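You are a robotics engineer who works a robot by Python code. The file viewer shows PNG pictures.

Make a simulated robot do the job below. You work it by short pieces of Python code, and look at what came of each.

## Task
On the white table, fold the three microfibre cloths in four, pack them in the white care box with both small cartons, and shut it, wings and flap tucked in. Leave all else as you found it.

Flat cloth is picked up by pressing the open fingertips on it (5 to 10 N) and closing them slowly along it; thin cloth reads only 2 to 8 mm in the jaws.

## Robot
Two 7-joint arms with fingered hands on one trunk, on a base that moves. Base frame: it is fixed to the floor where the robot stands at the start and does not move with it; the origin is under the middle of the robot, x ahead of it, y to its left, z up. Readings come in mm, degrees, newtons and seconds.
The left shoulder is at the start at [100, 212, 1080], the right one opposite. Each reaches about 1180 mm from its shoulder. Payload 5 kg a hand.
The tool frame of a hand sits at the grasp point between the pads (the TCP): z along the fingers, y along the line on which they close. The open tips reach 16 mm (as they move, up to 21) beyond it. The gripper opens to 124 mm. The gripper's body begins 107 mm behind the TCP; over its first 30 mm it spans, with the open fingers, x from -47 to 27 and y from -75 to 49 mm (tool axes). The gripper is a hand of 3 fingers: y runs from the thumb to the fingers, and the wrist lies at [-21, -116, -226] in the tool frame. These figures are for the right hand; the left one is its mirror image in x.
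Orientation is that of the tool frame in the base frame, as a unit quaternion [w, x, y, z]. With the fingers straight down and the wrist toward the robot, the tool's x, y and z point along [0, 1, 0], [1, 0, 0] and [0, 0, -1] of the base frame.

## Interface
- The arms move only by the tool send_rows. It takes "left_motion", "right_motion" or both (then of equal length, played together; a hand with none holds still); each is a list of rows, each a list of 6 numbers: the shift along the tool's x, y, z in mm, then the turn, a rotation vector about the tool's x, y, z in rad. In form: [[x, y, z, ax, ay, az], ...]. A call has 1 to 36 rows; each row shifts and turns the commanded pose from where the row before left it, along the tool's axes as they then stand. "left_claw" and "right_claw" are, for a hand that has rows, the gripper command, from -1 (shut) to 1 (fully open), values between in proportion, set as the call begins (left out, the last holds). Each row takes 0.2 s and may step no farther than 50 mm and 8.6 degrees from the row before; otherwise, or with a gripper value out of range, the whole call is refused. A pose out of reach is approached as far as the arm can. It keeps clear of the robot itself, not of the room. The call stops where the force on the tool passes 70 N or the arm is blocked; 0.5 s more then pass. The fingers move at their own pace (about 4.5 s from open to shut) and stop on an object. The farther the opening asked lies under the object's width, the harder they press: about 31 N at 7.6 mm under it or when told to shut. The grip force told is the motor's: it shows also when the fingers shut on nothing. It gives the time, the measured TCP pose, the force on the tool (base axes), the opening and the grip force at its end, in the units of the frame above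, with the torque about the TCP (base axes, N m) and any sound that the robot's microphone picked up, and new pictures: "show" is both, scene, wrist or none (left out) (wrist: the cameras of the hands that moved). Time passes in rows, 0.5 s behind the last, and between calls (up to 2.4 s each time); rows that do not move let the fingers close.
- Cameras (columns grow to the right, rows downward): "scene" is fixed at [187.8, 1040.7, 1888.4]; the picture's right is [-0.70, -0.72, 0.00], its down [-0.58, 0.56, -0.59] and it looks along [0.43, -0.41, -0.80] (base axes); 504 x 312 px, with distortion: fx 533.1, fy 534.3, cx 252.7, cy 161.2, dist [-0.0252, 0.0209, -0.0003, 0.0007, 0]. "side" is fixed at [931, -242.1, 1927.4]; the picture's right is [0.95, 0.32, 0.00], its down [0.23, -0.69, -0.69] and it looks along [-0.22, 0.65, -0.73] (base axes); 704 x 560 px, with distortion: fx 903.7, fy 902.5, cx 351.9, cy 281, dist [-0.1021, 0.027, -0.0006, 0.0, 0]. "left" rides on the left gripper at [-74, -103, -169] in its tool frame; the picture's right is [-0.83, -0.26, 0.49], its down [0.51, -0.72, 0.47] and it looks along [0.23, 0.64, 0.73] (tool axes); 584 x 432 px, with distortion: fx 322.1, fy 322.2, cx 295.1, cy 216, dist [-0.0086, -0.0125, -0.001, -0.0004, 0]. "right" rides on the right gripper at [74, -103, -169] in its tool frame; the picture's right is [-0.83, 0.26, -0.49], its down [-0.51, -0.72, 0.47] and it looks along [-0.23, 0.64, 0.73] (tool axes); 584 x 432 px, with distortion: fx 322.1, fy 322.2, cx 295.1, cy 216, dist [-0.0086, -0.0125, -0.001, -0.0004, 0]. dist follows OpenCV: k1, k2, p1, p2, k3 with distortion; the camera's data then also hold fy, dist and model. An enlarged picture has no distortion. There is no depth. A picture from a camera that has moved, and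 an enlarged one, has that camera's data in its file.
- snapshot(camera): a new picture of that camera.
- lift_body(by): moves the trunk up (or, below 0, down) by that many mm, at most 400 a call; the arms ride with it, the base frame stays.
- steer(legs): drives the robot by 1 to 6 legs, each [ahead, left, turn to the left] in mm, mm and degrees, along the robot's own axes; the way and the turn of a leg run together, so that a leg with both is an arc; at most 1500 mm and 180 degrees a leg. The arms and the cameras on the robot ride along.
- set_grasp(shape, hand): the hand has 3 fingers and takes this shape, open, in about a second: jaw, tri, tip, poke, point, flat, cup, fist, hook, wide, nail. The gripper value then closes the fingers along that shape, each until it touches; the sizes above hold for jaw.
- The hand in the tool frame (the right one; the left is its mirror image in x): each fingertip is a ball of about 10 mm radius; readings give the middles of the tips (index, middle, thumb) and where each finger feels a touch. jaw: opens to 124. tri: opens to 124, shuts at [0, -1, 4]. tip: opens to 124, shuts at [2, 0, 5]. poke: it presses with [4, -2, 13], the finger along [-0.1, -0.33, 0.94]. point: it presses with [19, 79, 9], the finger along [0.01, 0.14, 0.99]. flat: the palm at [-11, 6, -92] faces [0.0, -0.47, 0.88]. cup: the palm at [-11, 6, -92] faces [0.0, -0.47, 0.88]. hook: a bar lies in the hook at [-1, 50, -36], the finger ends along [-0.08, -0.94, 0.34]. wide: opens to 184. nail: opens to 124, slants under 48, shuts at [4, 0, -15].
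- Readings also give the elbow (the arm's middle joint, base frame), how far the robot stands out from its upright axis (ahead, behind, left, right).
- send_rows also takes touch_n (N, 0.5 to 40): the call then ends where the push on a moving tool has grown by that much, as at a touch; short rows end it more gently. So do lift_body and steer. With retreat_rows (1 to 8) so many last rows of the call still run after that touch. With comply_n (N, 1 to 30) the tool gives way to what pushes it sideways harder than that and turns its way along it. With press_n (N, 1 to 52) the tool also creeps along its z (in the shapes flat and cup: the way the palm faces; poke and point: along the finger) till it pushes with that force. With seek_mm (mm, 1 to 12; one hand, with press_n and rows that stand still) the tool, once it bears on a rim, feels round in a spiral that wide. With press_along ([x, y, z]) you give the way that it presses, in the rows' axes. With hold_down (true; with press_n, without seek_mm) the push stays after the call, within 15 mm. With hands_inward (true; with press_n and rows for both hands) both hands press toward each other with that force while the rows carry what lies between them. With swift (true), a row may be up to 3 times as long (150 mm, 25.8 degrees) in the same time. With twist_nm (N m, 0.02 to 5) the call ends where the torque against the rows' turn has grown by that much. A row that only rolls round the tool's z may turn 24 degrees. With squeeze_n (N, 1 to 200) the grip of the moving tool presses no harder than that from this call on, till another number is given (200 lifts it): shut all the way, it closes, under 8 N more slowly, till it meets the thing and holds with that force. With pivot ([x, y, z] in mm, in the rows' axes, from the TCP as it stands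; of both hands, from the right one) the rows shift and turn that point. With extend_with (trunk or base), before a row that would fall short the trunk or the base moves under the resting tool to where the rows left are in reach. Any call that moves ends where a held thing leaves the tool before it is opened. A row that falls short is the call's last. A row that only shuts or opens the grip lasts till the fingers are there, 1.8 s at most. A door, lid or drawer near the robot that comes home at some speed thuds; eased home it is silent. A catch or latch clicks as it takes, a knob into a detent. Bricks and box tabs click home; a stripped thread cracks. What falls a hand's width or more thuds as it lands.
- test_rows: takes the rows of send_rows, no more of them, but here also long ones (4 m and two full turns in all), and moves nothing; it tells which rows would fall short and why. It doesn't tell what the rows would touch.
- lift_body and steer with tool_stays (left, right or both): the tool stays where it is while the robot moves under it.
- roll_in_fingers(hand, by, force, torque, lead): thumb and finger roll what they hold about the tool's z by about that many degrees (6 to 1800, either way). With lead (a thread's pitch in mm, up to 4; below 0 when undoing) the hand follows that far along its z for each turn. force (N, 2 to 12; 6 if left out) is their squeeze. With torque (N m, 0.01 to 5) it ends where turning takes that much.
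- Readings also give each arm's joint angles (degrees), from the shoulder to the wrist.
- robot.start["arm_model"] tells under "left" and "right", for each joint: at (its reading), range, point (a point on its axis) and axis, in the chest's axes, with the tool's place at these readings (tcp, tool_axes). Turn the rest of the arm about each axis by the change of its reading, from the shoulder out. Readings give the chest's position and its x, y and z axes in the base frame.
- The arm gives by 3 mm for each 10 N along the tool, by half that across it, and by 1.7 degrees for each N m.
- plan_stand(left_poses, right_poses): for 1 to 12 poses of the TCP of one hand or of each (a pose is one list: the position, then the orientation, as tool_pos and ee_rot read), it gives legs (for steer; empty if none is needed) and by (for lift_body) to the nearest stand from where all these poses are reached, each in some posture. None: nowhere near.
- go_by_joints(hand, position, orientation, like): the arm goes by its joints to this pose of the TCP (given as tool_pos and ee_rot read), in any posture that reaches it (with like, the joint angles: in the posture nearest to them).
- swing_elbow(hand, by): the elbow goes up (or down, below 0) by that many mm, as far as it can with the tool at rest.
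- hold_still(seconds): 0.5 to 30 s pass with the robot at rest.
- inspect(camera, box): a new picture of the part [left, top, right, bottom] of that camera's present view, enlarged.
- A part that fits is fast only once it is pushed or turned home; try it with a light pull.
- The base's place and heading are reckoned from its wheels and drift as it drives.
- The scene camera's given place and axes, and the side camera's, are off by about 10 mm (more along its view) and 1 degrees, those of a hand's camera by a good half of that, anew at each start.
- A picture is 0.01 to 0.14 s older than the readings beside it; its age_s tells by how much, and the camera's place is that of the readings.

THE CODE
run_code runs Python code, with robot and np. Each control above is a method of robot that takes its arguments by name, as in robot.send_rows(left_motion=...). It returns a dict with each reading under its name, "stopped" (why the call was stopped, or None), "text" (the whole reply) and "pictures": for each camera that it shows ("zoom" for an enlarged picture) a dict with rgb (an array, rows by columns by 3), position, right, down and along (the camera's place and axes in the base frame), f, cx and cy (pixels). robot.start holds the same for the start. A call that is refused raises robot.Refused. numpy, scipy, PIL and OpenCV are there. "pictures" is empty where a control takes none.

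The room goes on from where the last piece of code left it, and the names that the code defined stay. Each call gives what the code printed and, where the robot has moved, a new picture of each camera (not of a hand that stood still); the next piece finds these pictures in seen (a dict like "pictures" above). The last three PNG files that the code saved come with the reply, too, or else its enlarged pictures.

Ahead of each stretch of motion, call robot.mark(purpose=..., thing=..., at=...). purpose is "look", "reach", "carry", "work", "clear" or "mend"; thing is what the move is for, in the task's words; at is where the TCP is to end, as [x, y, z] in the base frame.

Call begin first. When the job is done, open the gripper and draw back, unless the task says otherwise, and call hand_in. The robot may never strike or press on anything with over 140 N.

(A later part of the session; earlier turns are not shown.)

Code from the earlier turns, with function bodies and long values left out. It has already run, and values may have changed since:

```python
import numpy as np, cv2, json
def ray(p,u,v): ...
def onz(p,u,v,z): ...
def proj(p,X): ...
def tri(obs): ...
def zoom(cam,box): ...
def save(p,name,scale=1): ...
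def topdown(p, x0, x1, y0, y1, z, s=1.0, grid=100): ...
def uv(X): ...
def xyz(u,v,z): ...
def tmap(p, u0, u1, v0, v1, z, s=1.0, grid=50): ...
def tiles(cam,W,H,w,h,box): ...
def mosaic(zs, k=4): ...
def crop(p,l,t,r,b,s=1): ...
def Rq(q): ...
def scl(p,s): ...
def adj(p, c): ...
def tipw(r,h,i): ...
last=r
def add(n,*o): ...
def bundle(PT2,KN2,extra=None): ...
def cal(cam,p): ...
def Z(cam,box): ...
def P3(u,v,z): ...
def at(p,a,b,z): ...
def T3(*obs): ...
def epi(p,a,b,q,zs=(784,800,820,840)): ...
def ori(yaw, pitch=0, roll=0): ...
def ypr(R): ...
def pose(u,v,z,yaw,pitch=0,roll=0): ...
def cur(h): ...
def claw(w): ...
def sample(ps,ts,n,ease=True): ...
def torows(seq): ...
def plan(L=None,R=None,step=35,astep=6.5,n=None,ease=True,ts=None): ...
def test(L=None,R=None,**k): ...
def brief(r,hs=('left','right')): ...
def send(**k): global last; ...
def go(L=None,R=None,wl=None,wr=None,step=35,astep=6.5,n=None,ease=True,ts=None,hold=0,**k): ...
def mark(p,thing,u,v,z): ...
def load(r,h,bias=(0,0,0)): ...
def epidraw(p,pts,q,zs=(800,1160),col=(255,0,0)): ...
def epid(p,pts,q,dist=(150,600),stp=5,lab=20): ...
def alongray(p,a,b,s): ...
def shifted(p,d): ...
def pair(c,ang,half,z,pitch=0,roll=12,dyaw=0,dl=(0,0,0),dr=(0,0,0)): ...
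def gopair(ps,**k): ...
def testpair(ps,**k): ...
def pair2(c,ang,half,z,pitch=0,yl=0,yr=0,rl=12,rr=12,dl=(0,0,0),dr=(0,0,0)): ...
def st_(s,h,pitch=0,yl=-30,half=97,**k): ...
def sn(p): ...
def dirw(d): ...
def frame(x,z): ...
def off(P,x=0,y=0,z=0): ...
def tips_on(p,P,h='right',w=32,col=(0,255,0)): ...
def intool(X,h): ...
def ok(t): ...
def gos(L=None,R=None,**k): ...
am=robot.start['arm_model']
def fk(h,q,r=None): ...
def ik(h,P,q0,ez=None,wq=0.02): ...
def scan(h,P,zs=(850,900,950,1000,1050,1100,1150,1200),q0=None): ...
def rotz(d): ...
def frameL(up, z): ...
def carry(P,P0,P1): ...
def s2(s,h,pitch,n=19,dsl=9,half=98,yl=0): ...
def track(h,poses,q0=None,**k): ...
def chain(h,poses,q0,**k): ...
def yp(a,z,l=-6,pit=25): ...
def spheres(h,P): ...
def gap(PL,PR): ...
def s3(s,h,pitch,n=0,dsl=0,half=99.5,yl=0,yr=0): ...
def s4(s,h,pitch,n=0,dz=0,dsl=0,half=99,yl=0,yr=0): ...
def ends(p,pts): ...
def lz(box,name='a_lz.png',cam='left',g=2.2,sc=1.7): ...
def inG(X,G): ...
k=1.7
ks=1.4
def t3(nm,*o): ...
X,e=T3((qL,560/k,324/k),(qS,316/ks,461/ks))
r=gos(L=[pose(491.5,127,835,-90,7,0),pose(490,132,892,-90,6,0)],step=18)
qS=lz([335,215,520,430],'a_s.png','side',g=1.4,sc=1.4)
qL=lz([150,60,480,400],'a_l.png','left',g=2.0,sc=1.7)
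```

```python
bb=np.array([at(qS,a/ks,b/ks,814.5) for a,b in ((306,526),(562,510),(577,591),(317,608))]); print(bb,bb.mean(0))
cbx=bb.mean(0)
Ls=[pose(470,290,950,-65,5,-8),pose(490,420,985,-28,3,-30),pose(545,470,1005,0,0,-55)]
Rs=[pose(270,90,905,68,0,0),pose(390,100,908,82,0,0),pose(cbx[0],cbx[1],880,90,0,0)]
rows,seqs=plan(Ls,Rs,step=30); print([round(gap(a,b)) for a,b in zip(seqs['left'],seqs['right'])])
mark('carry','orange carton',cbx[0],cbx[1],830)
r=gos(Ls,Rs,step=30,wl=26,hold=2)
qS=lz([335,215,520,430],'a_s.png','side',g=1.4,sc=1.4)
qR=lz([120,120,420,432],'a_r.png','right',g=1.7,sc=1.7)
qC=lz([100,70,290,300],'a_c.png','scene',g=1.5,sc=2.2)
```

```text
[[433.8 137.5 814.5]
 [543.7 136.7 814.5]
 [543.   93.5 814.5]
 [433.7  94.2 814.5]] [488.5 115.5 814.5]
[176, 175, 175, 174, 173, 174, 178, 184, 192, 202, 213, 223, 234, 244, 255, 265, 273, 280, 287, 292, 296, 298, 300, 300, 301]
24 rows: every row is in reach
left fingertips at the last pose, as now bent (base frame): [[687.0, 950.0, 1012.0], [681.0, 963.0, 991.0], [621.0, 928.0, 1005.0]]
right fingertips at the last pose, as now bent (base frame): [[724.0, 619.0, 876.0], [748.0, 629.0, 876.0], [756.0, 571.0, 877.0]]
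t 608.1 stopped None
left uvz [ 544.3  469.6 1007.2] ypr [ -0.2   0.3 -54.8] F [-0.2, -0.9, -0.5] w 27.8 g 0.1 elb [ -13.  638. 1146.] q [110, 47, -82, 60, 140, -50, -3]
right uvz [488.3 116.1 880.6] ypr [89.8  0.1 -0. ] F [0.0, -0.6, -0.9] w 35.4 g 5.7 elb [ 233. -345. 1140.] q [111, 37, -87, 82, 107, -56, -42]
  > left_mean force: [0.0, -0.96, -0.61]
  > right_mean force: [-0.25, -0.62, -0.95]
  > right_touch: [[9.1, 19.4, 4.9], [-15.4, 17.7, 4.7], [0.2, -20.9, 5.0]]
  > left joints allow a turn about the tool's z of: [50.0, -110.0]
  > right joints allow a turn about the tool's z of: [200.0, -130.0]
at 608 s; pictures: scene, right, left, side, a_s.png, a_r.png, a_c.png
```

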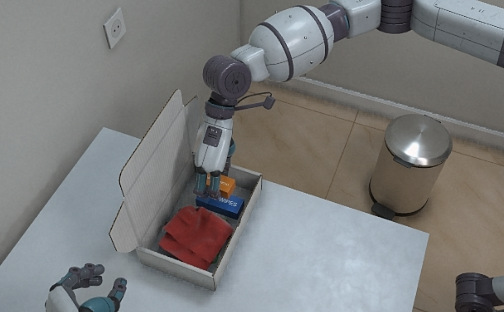

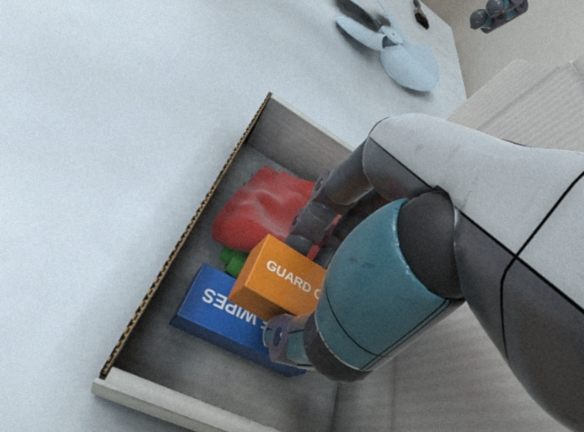

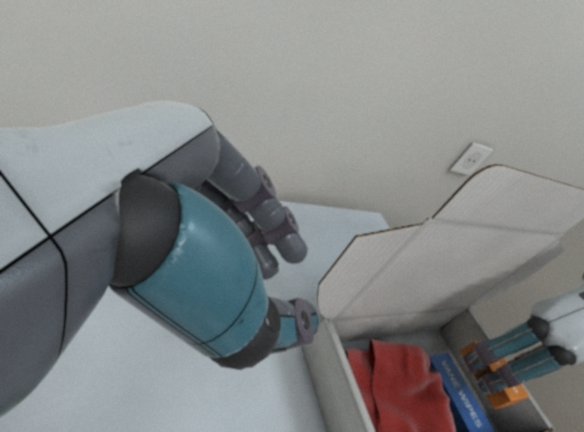

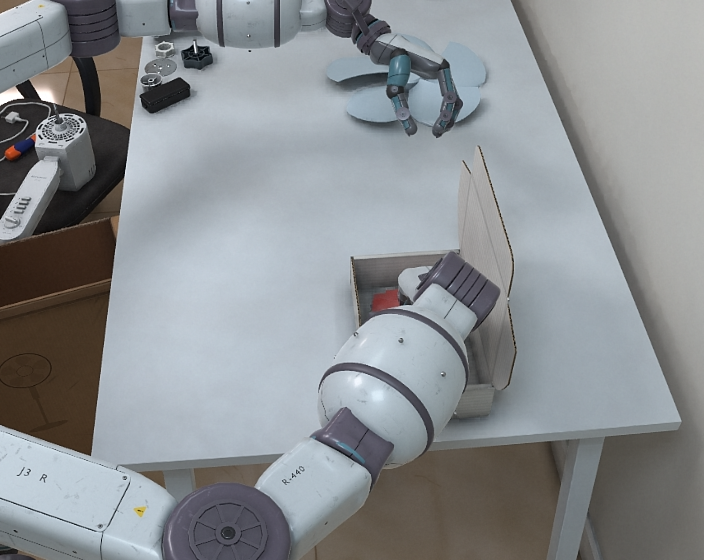

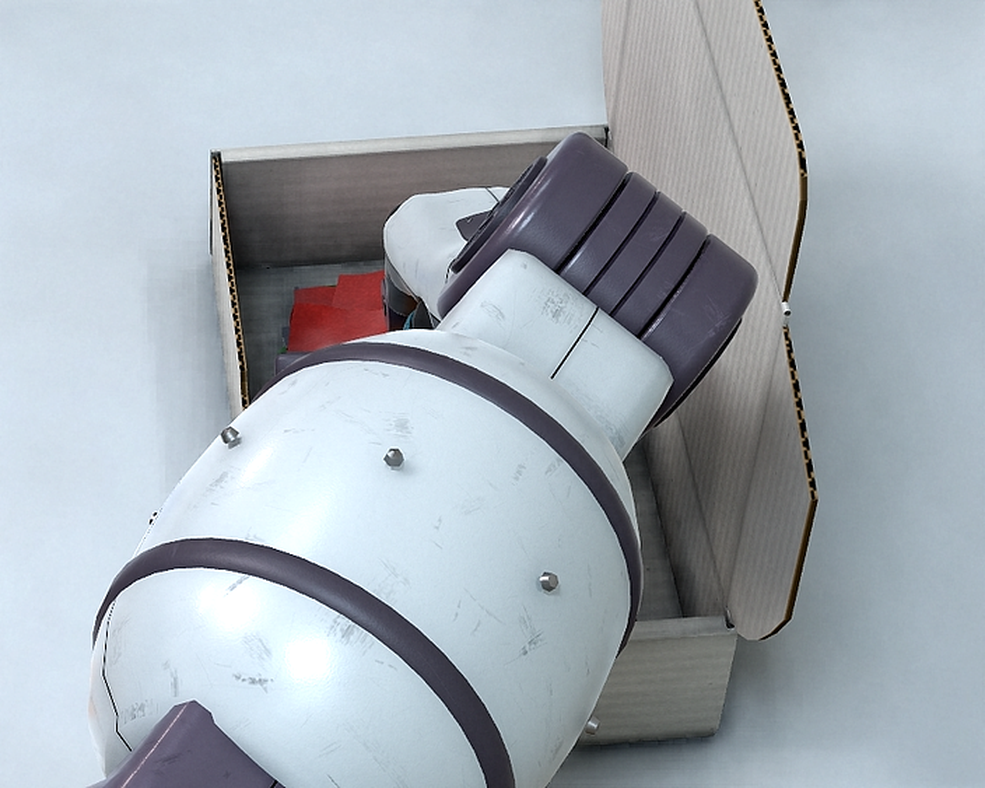

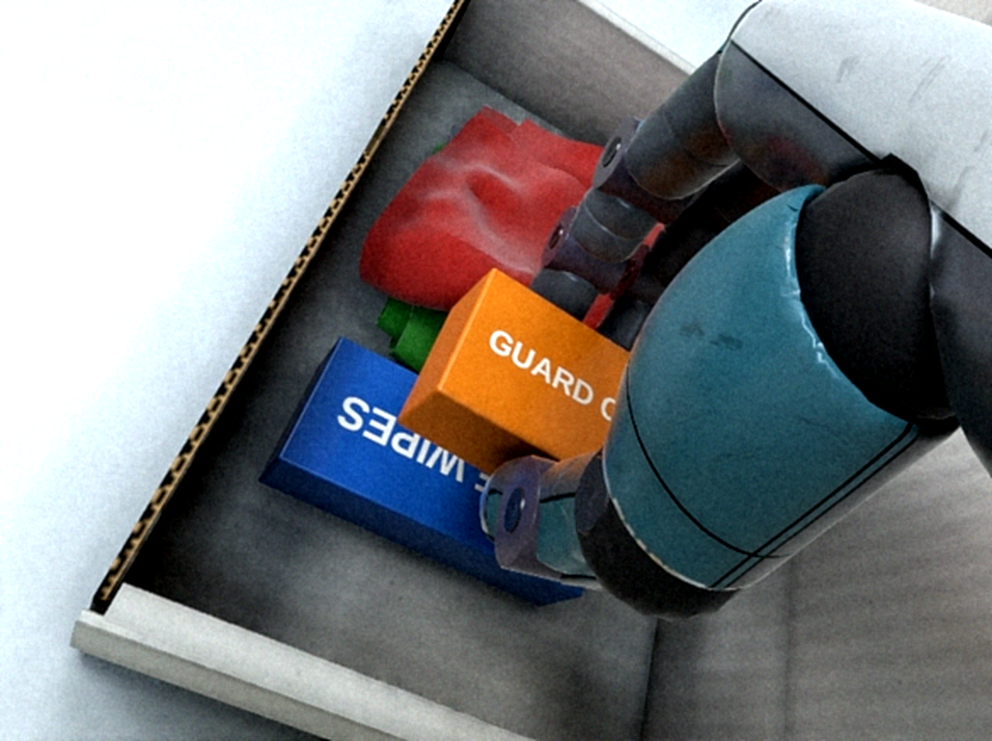

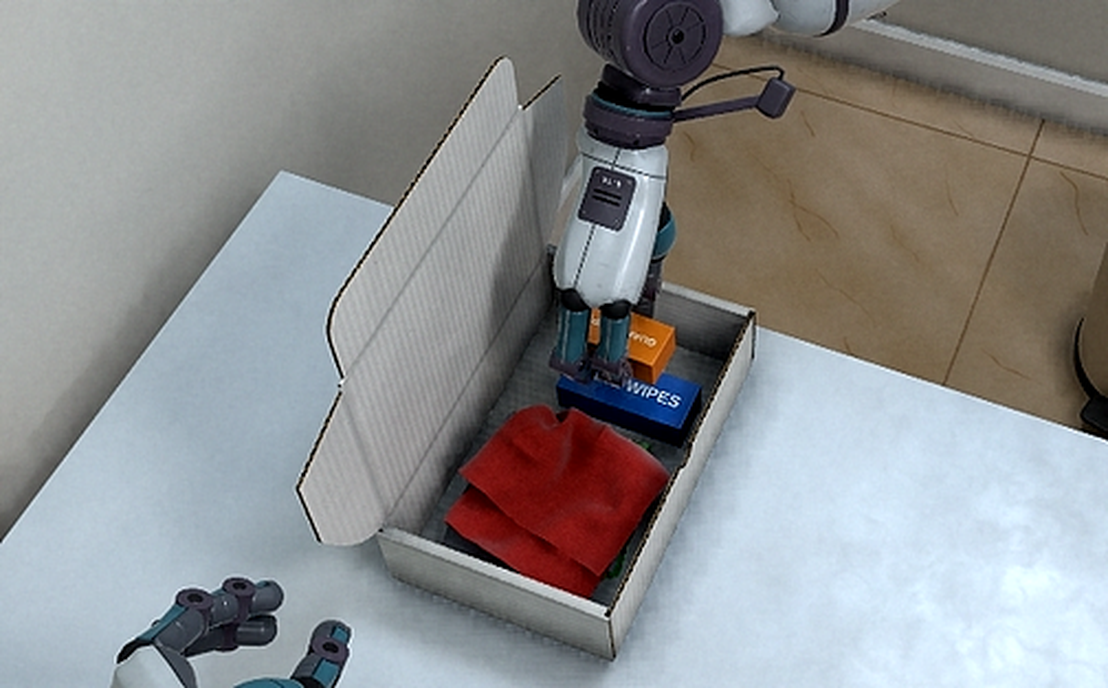

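```python
pS=lz([335,215,520,430],'s.png','side',g=1.0,sc=1.4)
pR=lz([0,0,584,432],'r.png','right',g=1.0,sc=1.7)
pL=lz([0,0,584,432],'l.png','left',g=1.0,sc=1.7)
print(last['text'][:1500])
```

```text
t: 608.1
left_tool_pos: [651.3, 944.4, 1007.2]
left_ee_rot: [0.387, 0.487, 0.743, -0.25]
left_wrist_force: [-0.2, -0.9, -0.5]
left_mean force: [0.0, -0.96, -0.61]
left_ft_torque: [0.03, -0.06, 0.12]
left_gripper_width: 27.8
left_grasp_force: 0.1
left_shape: jaw
left_fingertips: [[-8.0, 22.1, 4.8], [14.8, 23.0, 3.8], [0.1, -24.6, 3.4]]
left_joint angles: [109.7, 47.3, -82.0, 59.7, 140.4, -50.5, -2.9]
left_elbow: [73.9, 872.0, 1146.1]
right_tool_pos: [743.5, 598.6, 880.6]
right_ee_rot: [0.0, -0.206, 0.979, 0.001]
right_wrist_force: [0.0, -0.6, -0.9]
right_mean force: [-0.25, -0.62, -0.95]
right_ft_torque: [0.12, 0.01, -0.03]
right_gripper_width: 35.4
right_grasp_force: 5.7
right_shape: jaw
right_fingertips: [[9.2, 27.3, 5.3], [-15.4, 26.0, 4.7], [0.1, -29.8, 4.2]]
right_touch: [[9.1, 19.4, 4.9], [-15.4, 17.7, 4.7], [0.2, -20.9, 5.0]]
right_joint angles: [110.6, 37.2, -87.2, 82.0, 106.9, -56.5, -42.0]
right_elbow: [697.2, 73.9, 1139.8]
left joints allow a turn about the tool's z of: [50.0, -110.0]
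right joints allow a turn about the tool's z of: [200.0, -130.0]
trunk travel left (down, up): [-398.0, 165.0]
robot x, y, heading: [37.5, 188.6, 34.9]
stands out: [1020.0, 270.0, 630.0, 560.0]
chest position: [86.1, 222.1, 1212.9]
chest axes: [[0.7102, 0.4981, -0.4975], [-0.5742, 0.8187, 0.0002], [0.4074, 0.2855, 0.8675]]
at 608 s; pictures: s.png, r.png, l.png
```

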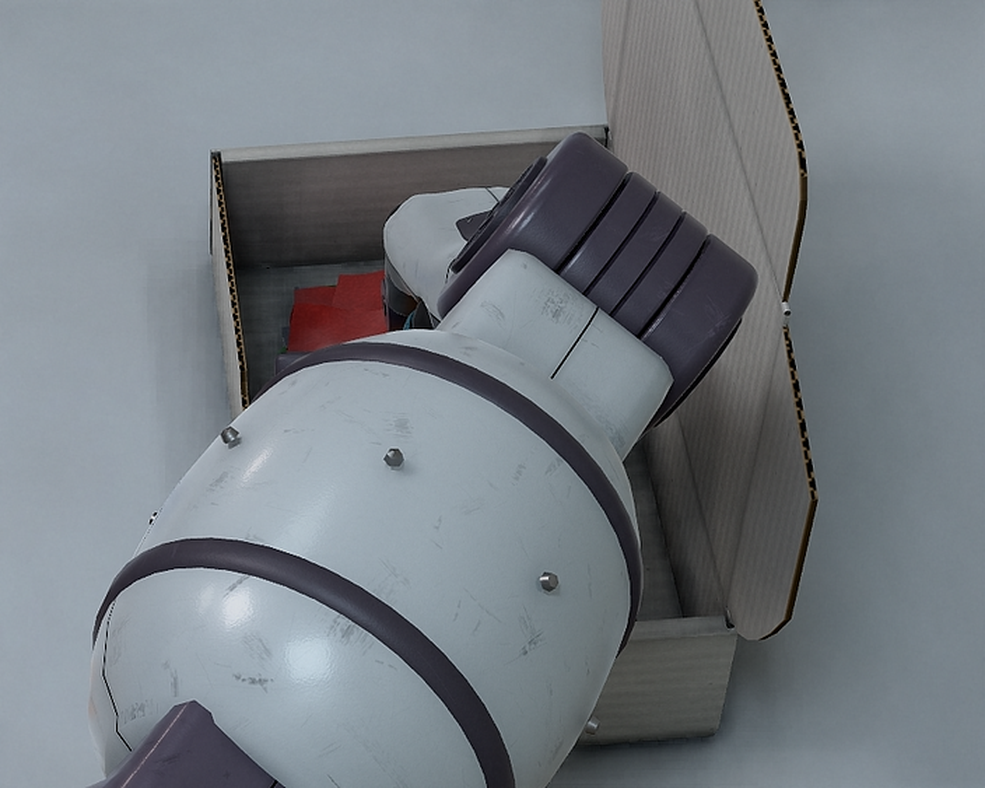

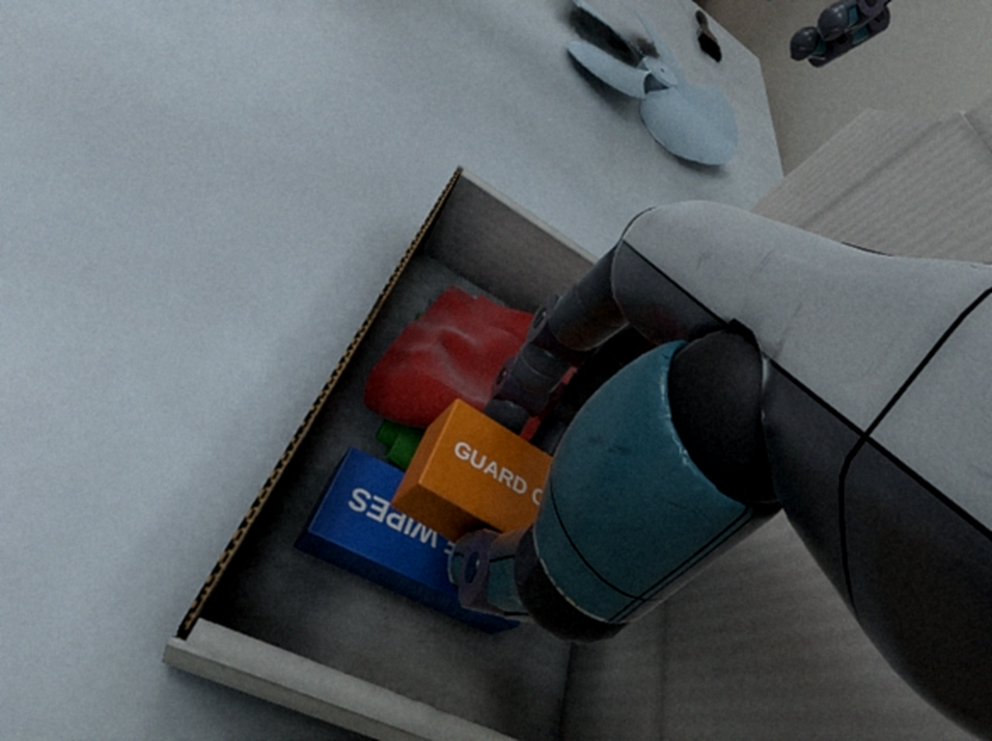

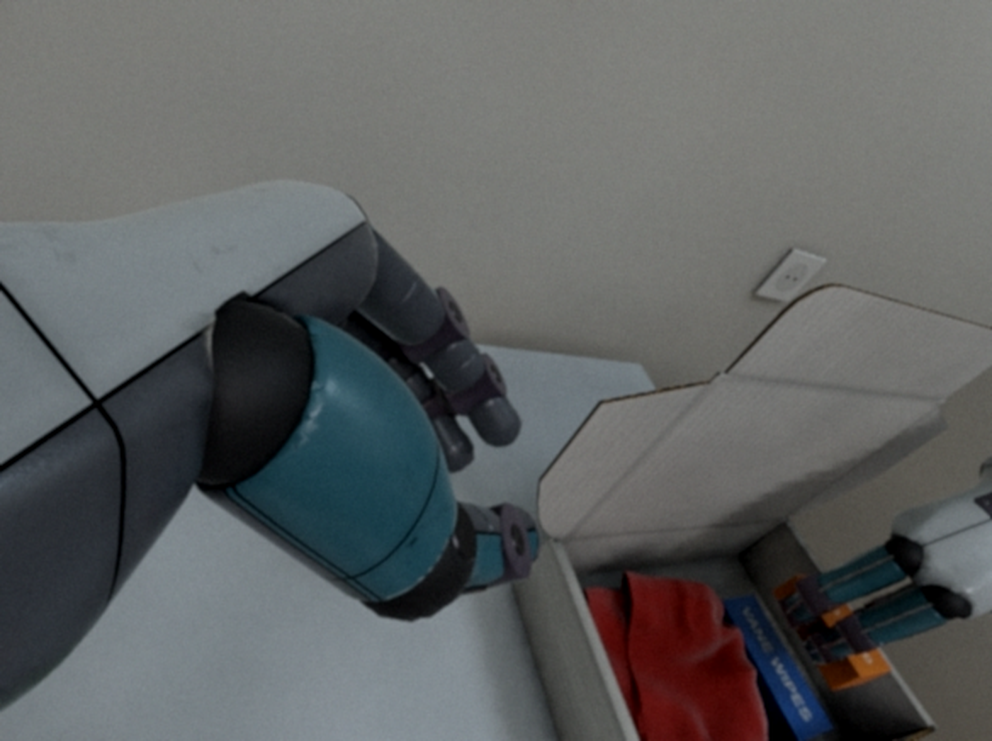

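```python
k=1.7
print('blue',at(pR,352/k,448/k,814.5),at(pR,308/k,528/k,814.5))
print('blue L',at(pL,722/k,600/k,814.5),at(pL,752/k,597/k,814.5),at(pL,833/k,728/k,814.5),at(pL,803/k,738/k,814.5))
for z in (885,890,895): print(z,at(pR,459/k,399/k,z),at(pR,409/k,474/k,z))
print(ypr(cur('right')[1]) if callable(ypr) else None)
```

```text
blue [434.2 134.8 814.5] [432.9  93.6 814.5]
blue L [547.3 155.1 814.5] [545.7 116.2 814.5] [440.5 110.6 814.5] [441.4 148.5 814.5]
885 [456.2 137.7 885. ] [449.1 100.2 885. ]
890 [455. 134. 890.] [448.   97.7 890. ]
895 [453.7 130.3 895. ] [447.   95.2 895. ]
[89.8  0.1 -0. ]
at 608 s; pictures: none, as the robot has not moved
```

```python
mark('carry','orange carton',488.3,115.5,830)
gos(R=[pose(488.3,115.0,839,90)],step=14)
r=gos(R=[pose(488.3,115.0,828,90)],step=3,ease=False,touch_n=2.5)
pR=lz([0,0,584,432],'r.png','right',g=1.3,sc=1.7)
pL=lz([330,250,584,432],'l.png','left',g=1.3,sc=1.7)
```

```text
4 rows: every row is in reach
right fingertips at the last pose, as now bent (base frame): [[725.0, 618.0, 834.0], [748.0, 628.0, 834.0], [756.0, 570.0, 835.0]]
t 609.4 stopped None
right uvz [488.6 115.1 838.1] ypr [89.8  0.1 -0. ] F [-0.4, -0.5, -1.0] w 35.4 g 6.3 elb [ 231. -342. 1120.] q [108, 37, -88, 80, 106, -54, -44]
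  > right_touch: [[9.3, 20.2, 4.9], [-16.7, 18.3, 5.2], [-0.5, -21.0, 4.1]]
  > right joints allow a turn about the tool's z of: [200.0, -130.0]
4 rows: every row is in reach
right fingertips at the last pose, as now bent (base frame): [[724.0, 618.0, 824.0], [748.0, 627.0, 824.0], [756.0, 570.0, 825.0]]
t 610.9 stopped stopped in row 4 (right hand): the force on the tool changed by as much as was asked; the commanded pose now lies on the row's line, as far along as the tool got
right uvz [487.8 114.7 832.7] ypr [90.3 -0.3 -0.2] F [-0.1, -0.7, -0.2] w 35.4 g 5.6 elb [ 232. -340. 1118.] q [107, 36, -88, 80, 106, -54, -44]
  > right_touch: [[9.5, 19.7, 5.0], [-15.9, 18.3, 4.9], [-0.1, -21.2, 3.5]]
  > right joints allow a turn about the tool's z of: [200.0, -130.0]
  > stopped in row 4 (right hand): the force on the tool changed by as much as was asked; the commanded pose now lies on the row's line, as far along as the tool got
at 611 s; pictures: scene, right, side, r.png, l.png
```

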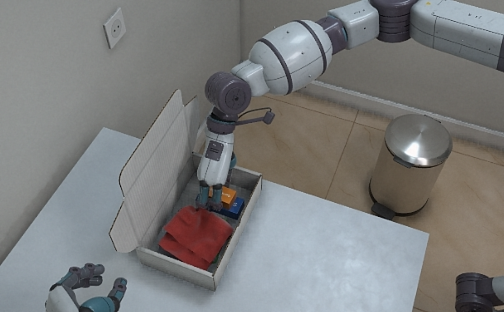

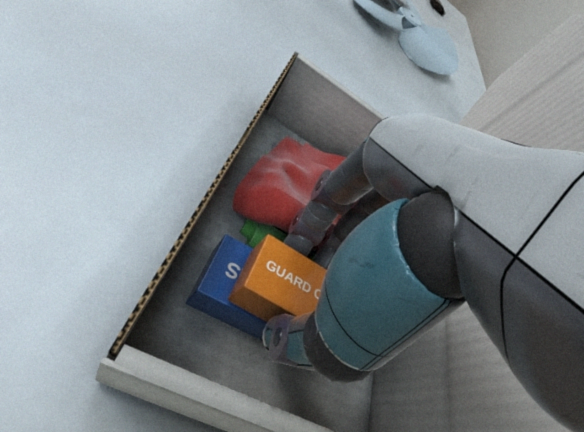

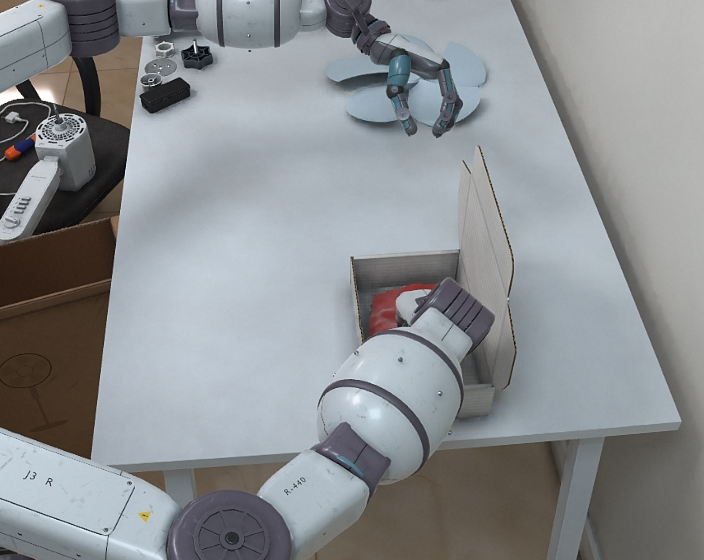

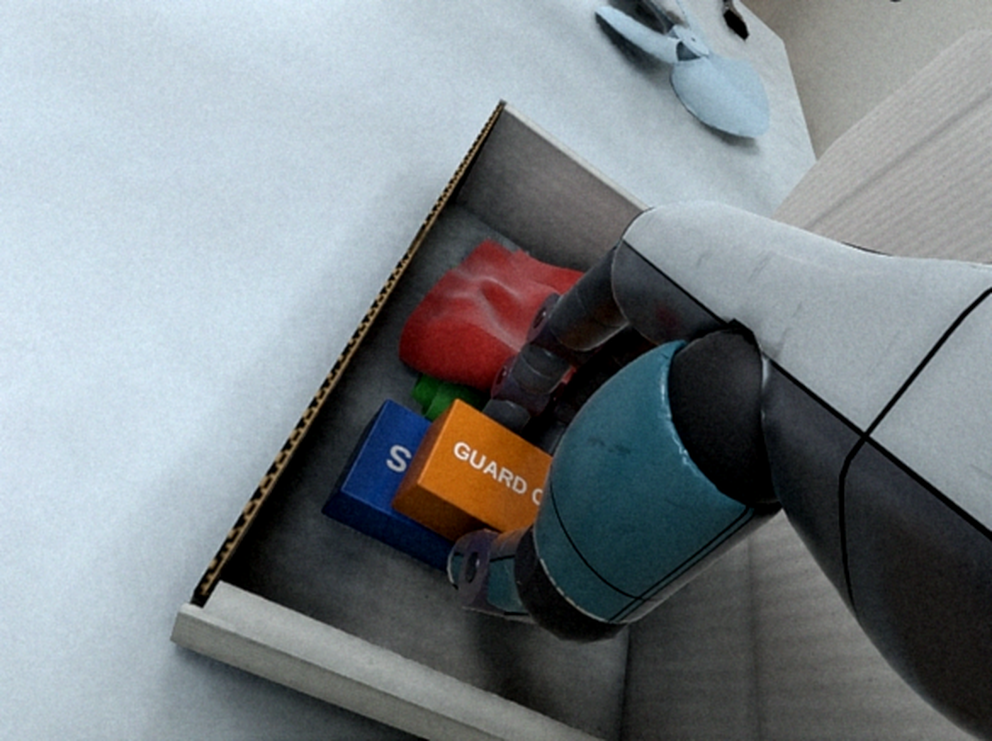

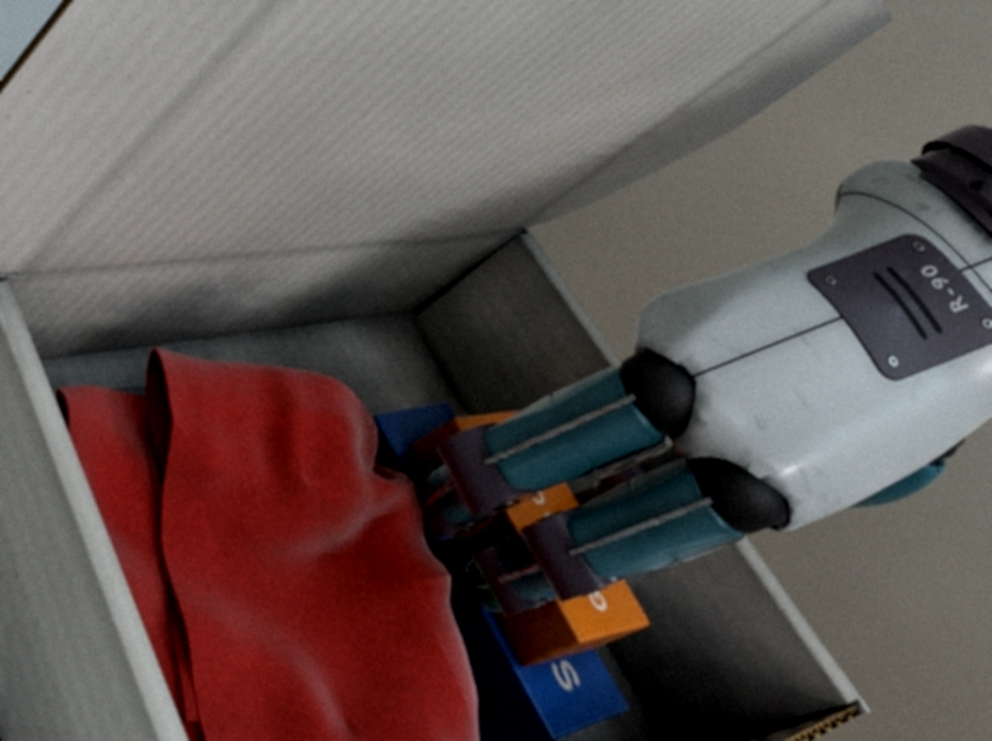

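```python
mark('clear','orange carton',488,114,900)
go(R=[pose(488,114.7,831.5,90)],n=2)
r=send(right_motion=[[0.]*6]*3,right_claw=claw(46))
gos(R=[pose(486,114,905,90)],step=22)
pR=lz([0,0,584,432],'r.png','right',g=1.3,sc=1.7)
pL=lz([330,250,584,432],'l.png','left',g=1.3,sc=1.7)
```

```text
t 611.4 stopped None
right uvz [487.9 115.1 832.3] ypr [90.   0.1 -0.1] F [-0.4, -0.5, 1.9] w 35.4 g 6.0 elb [ 230. -341. 1117.] q [107, 37, -88, 80, 106, -54, -44]
  > right_touch: [[9.6, 18.8, 4.0], [-16.8, 17.4, 4.3], [0.4, -20.3, 4.1]]
  > right joints allow a turn about the tool's z of: [200.0, -130.0]
t 612.7 stopped None
right uvz [487.8 115.1 831.2] ypr [89.9  0.2 -0. ] F [-0.2, -0.3, -0.6] w 44.9 g 0.1 elb [ 230. -341. 1116.] q [107, 37, -88, 80, 106, -54, -44]
  > left_mean force: [0.03, -1.19, -0.69]
  > right_mean force: [-0.15, -0.45, -0.02]
  > right joints allow a turn about the tool's z of: [200.0, -130.0]
5 rows: every row is in reach
right fingertips at the last pose, as now bent (base frame): [[721.0, 622.0, 900.0], [744.0, 633.0, 900.0], [757.0, 565.0, 901.0]]
t 614.1 stopped None
right uvz [486.3 114.1 905.6] ypr [89.9 -0.1  0.2] F [0.0, -0.3, -0.5] w 44.9 g 0.1 elb [ 233. -348. 1150.] q [112, 38, -86, 83, 107, -58, -41]
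  > right joints allow a turn about the tool's z of: [200.0, -130.0]
at 614 s; pictures: scene, right, side, r.png, l.png
```

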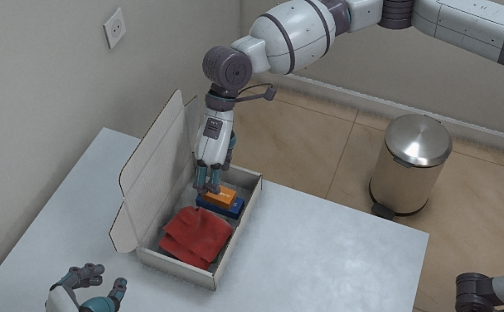

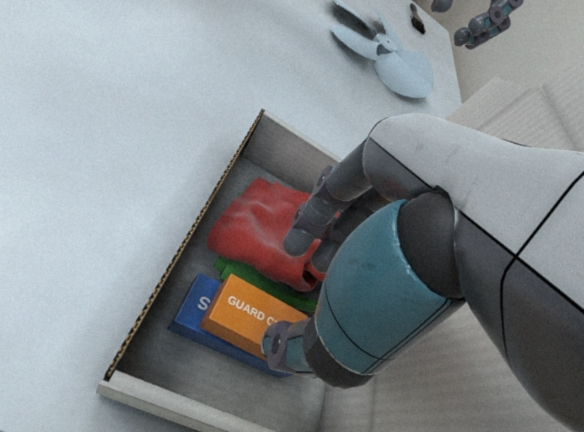

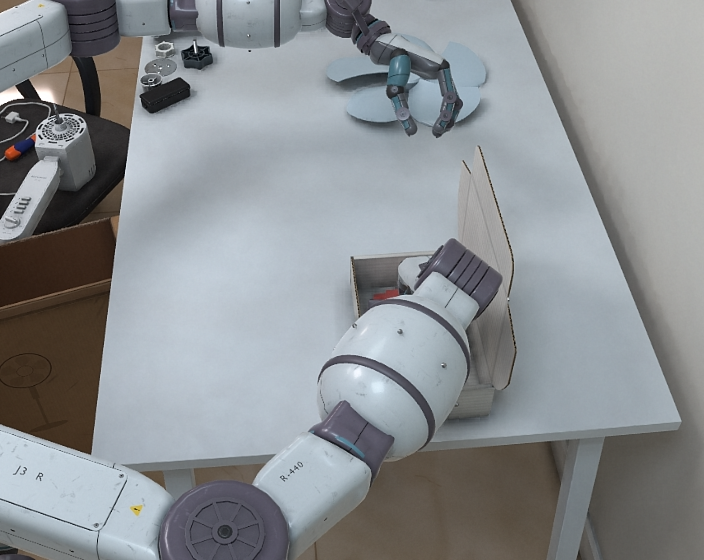

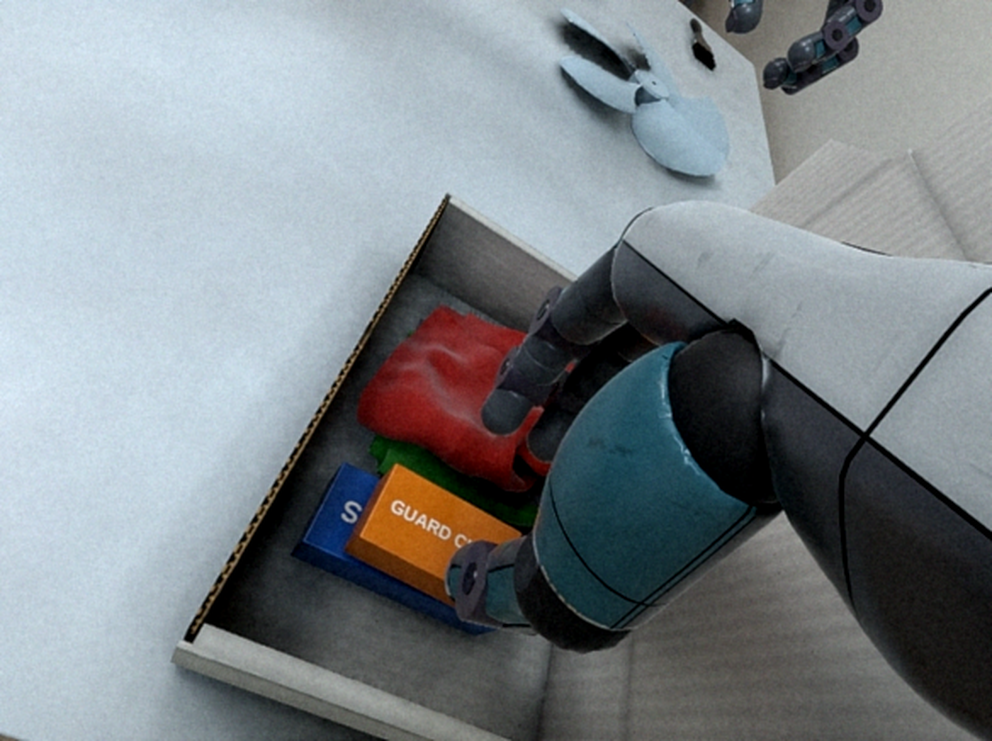

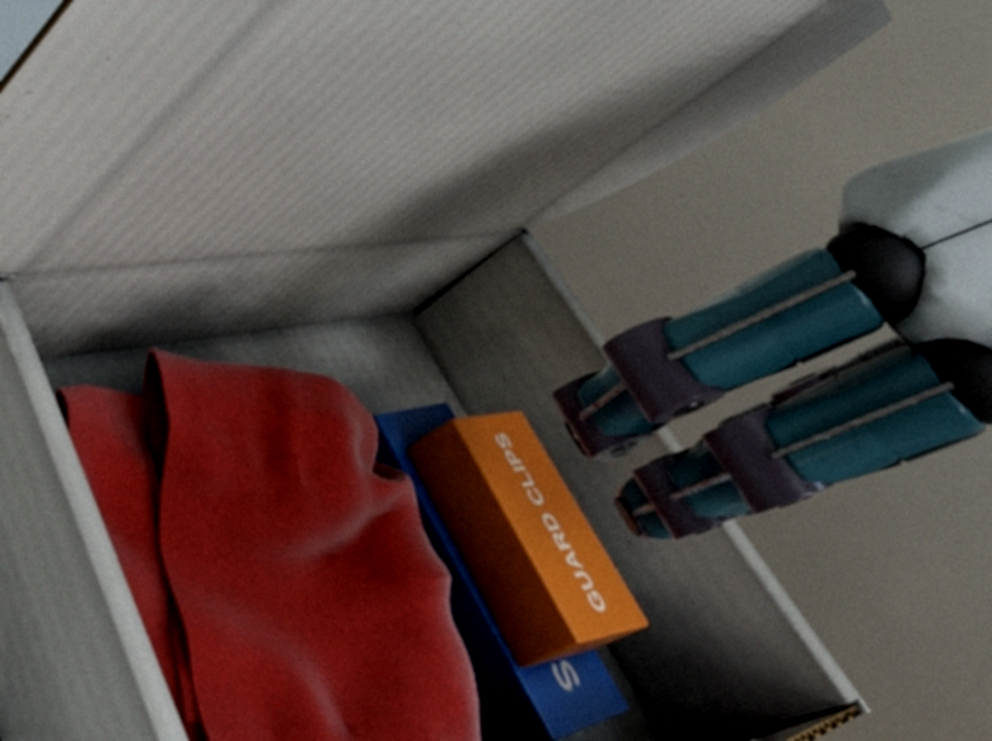

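```python
pC=lz([90,70,290,300],'c.png','scene',g=1.2,sc=1.8)
pL=lz([300,140,584,432],'l.png','left',g=1.3,sc=1.7)
pS=lz([335,130,545,430],'s.png','side',g=1.2,sc=1.4)
print(pC['rgb'].shape,pL['rgb'].shape,pS['rgb'].shape)
```

```text
(313, 504, 3) (436, 584, 3) (563, 704, 3)
at 614 s; pictures: c.png, l.png, s.png
```

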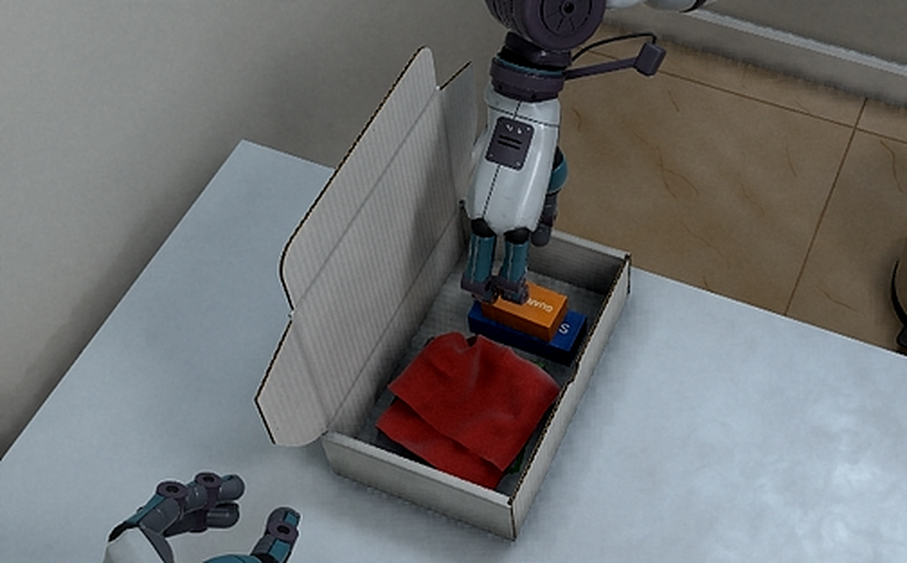

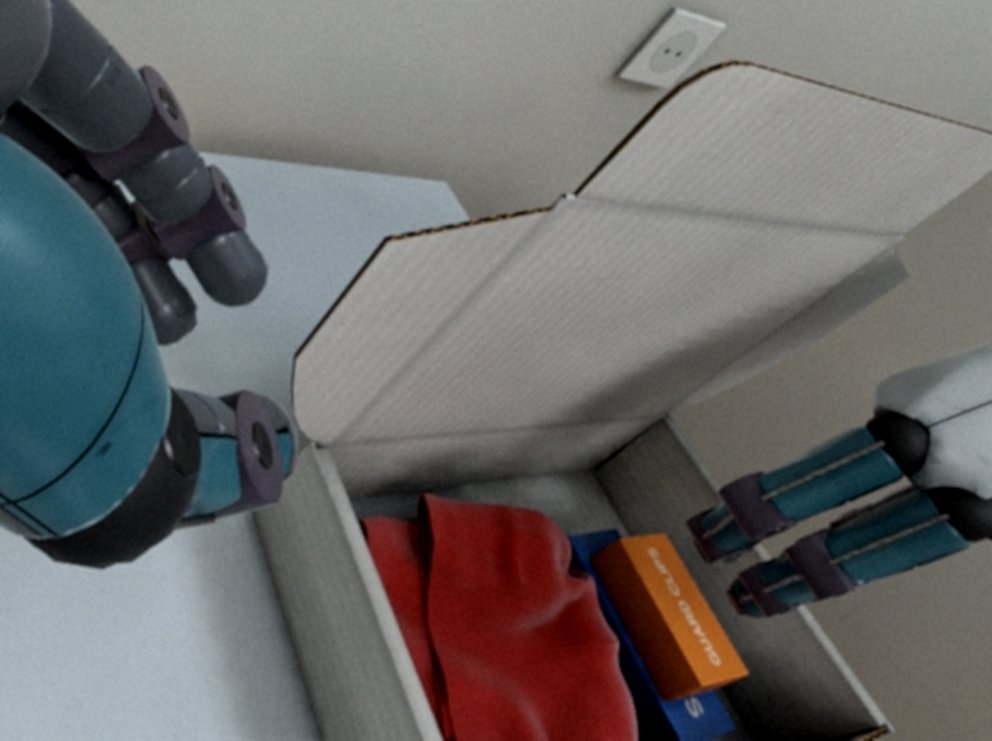

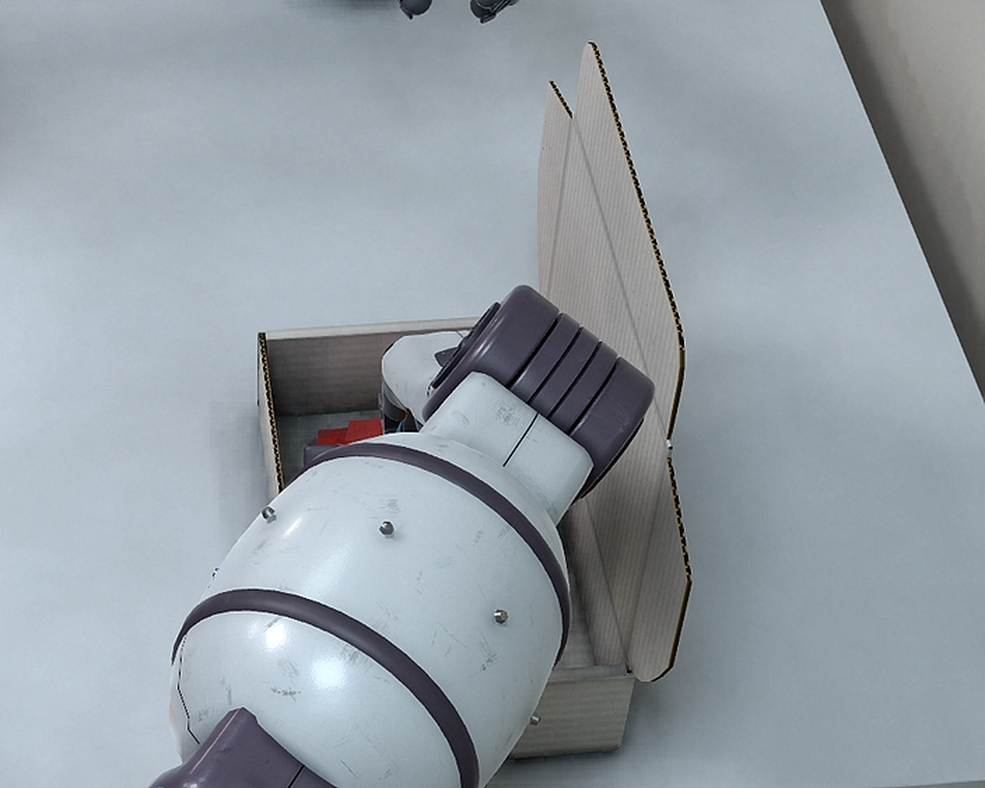

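```python
k=1.7;ks=1.4;kc=1.8
def C_(a,b):return (pC,a/kc,b/kc)
def L_(a,b):return (pL,a/k,b/k)
def S_(a,b):return (pS,a/ks,b/ks)
print('L wing top corner',T3(C_(256,400),S_(552,82)),T3(C_(256,400),L_(388,238)))
print('R wing top corner',T3(C_(471,63),S_(690,582)),T3(C_(471,63),L_(908,272)))
print('L wing low corner',T3(C_(274,443),S_(541,150)),T3(C_(274,443),L_(296,358)))
print('R crease end',T3(C_(438,86),S_(669,444)),T3(C_(438,86),L_(904,234)))
print('L crease end',T3(C_(291,314),S_(574,118)),T3(C_(291,314),L_(570,198)))
print('front L rim',T3(C_(511,503),S_(260,333)))
print('orange top',T3(C_(553,318),L_(700,686)),T3(C_(567,293),L_(748,674)))
def onu(p,a,b,u):
    A=at(p,a,b,800);B=at(p,a,b,1100);t=(u-A[0])/(B[0]-A[0]);return (A+t*(B-A)).round(1)
for nm,ab in dict(Lw_top=(256,400),Lw_low=(274,443),Lc=(291,314),Rc=(438,86),Rw=(471,63),flapmid=(350,150),flapL=(295,234),flapR=(410,61),hingeL=(325,432),hingeR=(463,203)).items():
    print(nm,onu(pC,ab[0]/kc,ab[1]/kc,591))
print(np.array(am['right']['range']),np.array(am['left']['range']))
```

```text
L wing top corner (array([ 592.7,  374.5, 1004.6]), [0.5, 0.5]) (array([603.4, 370.9, 990.5]), [4.8, 4.8])
R wing top corner (array([ 594.2,  -13.8, 1003.5]), [0.3, 0.3]) (array([603.7, -21.5, 994.9]), [5.1, 5.1])
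L wing low corner (array([590. , 378.7, 945.6]), [2.6, 2.6]) (array([611.7, 362.5, 899.5]), [3.8, 3.8])
R crease end (array([ 593.2,   50.2, 1035.4]), [0.1, 0.1]) (array([ 603. ,   42.1, 1025.5]), [4.3, 4.3])
L crease end (array([ 592.7,  309.2, 1031.7]), [0.7, 0.7]) (array([ 601.1,  306.2, 1023.7]), [3.6, 3.6])
front L rim (array([410.5, 319.8, 858.7]), [0.0, 0.0])
orange top (array([464.4, 102.8, 803.5]), [2.5, 2.5]) (array([461. ,  77.1, 815.9]), [1.1, 1.1])
Lw_top [ 591.   375.5 1006.9]
Lw_low [591.  375.5 937.1]
Lc [ 591.   311.6 1036.6]
Rc [ 591.    53.9 1039.9]
Rw [ 591.    -8.7 1009.5]
flapmid [ 591.   194.9 1105.7]
flapL [ 591.   281.3 1102.7]
flapR [ 591.    91.4 1106.8]
hingeL [591.  318.7 857.4]
hingeR [591.   38.2 853.7]
[[ -66.  170.]
 [ -23.  147.]
 [-147.  147.]
 [   2.  144.]
 [-164.  164.]
 [-115.  115.]
 [-172.  172.]] [[ -66.  170.]
 [ -23.  147.]
 [-147.  147.]
 [   2.  144.]
 [-164.  164.]
 [-115.  115.]
 [-172.  172.]]
at 614 s; pictures: none, as the robot has not moved
```

```python
UC,ZC,VM=593.,1028.5,180.
def flapP(psi,pitch=None,a=54.5,roll=15):
    p=np.radians(psi);return pose(UC-a*np.sin(p),VM,ZC+a*np.cos(p),0,psi if pitch is None else pitch,roll)
app=[pose(490,140,1050,42,0,6),pose(535,170,1132,8,0,13),pose(593,172,1132,0,0,15)]
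test(R=app)
test(R=app+[flapP(0)]+[flapP(p) for p in (20,40,60,80)]+[flapP(125,80)],step=48,astep=8,ease=False)
track('right',app+[flapP(0)]+[flapP(p) for p in (20,40,60,80)]+[flapP(125,80)],step=48,astep=8,ease=False)
```

```text
19 rows: every row is in reach
right fingertips at the last pose, as now bent (base frame): [[842.0, 716.0, 1129.0], [852.0, 694.0, 1123.0], [785.0, 680.0, 1128.0]]
24 rows: every row is in reach
right fingertips at the last pose, as now bent (base frame): [[776.0, 694.0, 1029.0], [791.0, 675.0, 1028.0], [770.0, 682.0, 963.0]]
[484. 116. 931.] [114, 39, -87, 86, 104, -56, -29] 0.0 [ 230. -359. 1167.]
[483. 120. 956.] [116, 40, -88, 89, 100, -54, -18] 0.0 [ 228. -366. 1184.]
[484. 124. 980.] [119, 41, -89, 91, 96, -53, -6] 0.0 [ 227. -370. 1200.]
[ 485.  129. 1003.] [121, 41, -90, 93, 92, -53, 6] 0.0 [ 227. -370. 1216.]
[ 487.  134. 1026.] [124, 40, -91, 94, 88, -55, 17] 0.0 [ 227. -368. 1232.]
[ 490.  139. 1047.] [126, 40, -91, 95, 84, -57, 29] 0.0 [ 228. -363. 1247.]
[ 493.  145. 1069.] [128, 39, -91, 96, 80, -59, 39] 0.0 [ 229. -359. 1260.]
[ 500.  151. 1094.] [130, 38, -91, 95, 78, -61, 48] 0.0 [ 230. -351. 1274.]
[ 511.  158. 1115.] [131, 36, -91, 94, 76, -64, 57] 0.0 [ 233. -339. 1287.]
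[ 525.  165. 1129.] [133, 34, -91, 92, 74, -67, 65] 0.0 [ 236. -324. 1296.]
[ 553.  171. 1132.] [133, 32, -92, 88, 72, -68, 71] 0.0 [ 242. -305. 1298.]
[ 594.  174. 1129.] [132, 29, -92, 81, 71, -68, 73] 0.0 [ 249. -282. 1294.]
[ 593.  180. 1083.] [129, 29, -94, 83, 67, -65, 76] 0.0 [ 253. -282. 1274.]
[ 586.  181. 1081.] [129, 31, -95, 90, 56, -63, 83] 0.0 [ 249. -298. 1269.]
[ 578.  180. 1080.] [128, 33, -96, 96, 45, -64, 90] 0.0 [ 246. -312. 1262.]
[ 571.  180. 1078.] [127, 34, -97, 101, 33, -65, 96] 0.0 [ 245. -321. 1250.]
[ 564.  180. 1075.] [125, 35, -98, 105, 21, -67, 101] 0.0 [ 244. -326. 1235.]
[ 558.  180. 1070.] [122, 35, -99, 107, 10, -70, 106] 0.0 [ 244. -329. 1218.]
[ 553.  180. 1065.] [120, 35, -101, 109, -2, -73, 109] 0.0 [ 244. -329. 1201.]
[ 548.  180. 1059.] [118, 35, -103, 109, -13, -76, 112] 0.0 [ 245. -326. 1184.]
[ 544.  180. 1053.] [116, 34, -105, 108, -24, -79, 115] 0.0 [ 245. -321. 1167.]
[ 541.  180. 1048.] [114, 33, -108, 106, -34, -82, 118] 0.0 [ 246. -313. 1153.]
[ 539.  180. 1039.] [112, 32, -110, 103, -43, -86, 120] 0.0 [ 248. -303. 1137.]
[548. 180. 997.] [109, 30, -112, 99, -47, -86, 124] 0.0 [ 247. -291. 1114.]
at 614 s; pictures: scene, side
```

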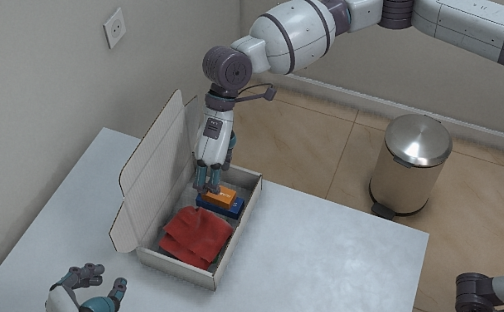

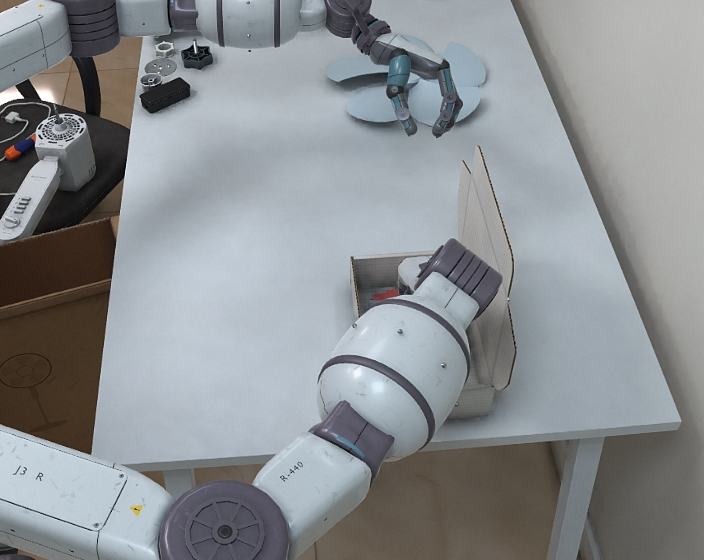

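```python
mark('reach','care box flap',593,180,1083)
gos(R=app,wr=30)
pR=lz([150,100,500,360],'r.png','right',g=1.3,sc=1.7)
pS=lz([400,130,580,330],'s.png','side',g=1.2,sc=1.4)
pC=lz([90,10,290,300],'c.png','scene',g=1.2,sc=1.8)
```

```text
19 rows: every row is in reach
right fingertips at the last pose, as now bent (base frame): [[842.0, 716.0, 1129.0], [852.0, 694.0, 1123.0], [785.0, 680.0, 1128.0]]
t 618.4 stopped None
right uvz [ 592.8  172.9 1132. ] ypr [ 0.2 -0.3 14.9] F [-0.1, -0.2, -0.5] w 29.9 g 0.0 elb [ 247. -282. 1305.] q [134, 29, -94, 81, 73, -67, 73]
  > right joints allow a turn about the tool's z of: [100.0, -120.0]
at 618 s; pictures: scene, right, side, r.png, s.png, c.png
```

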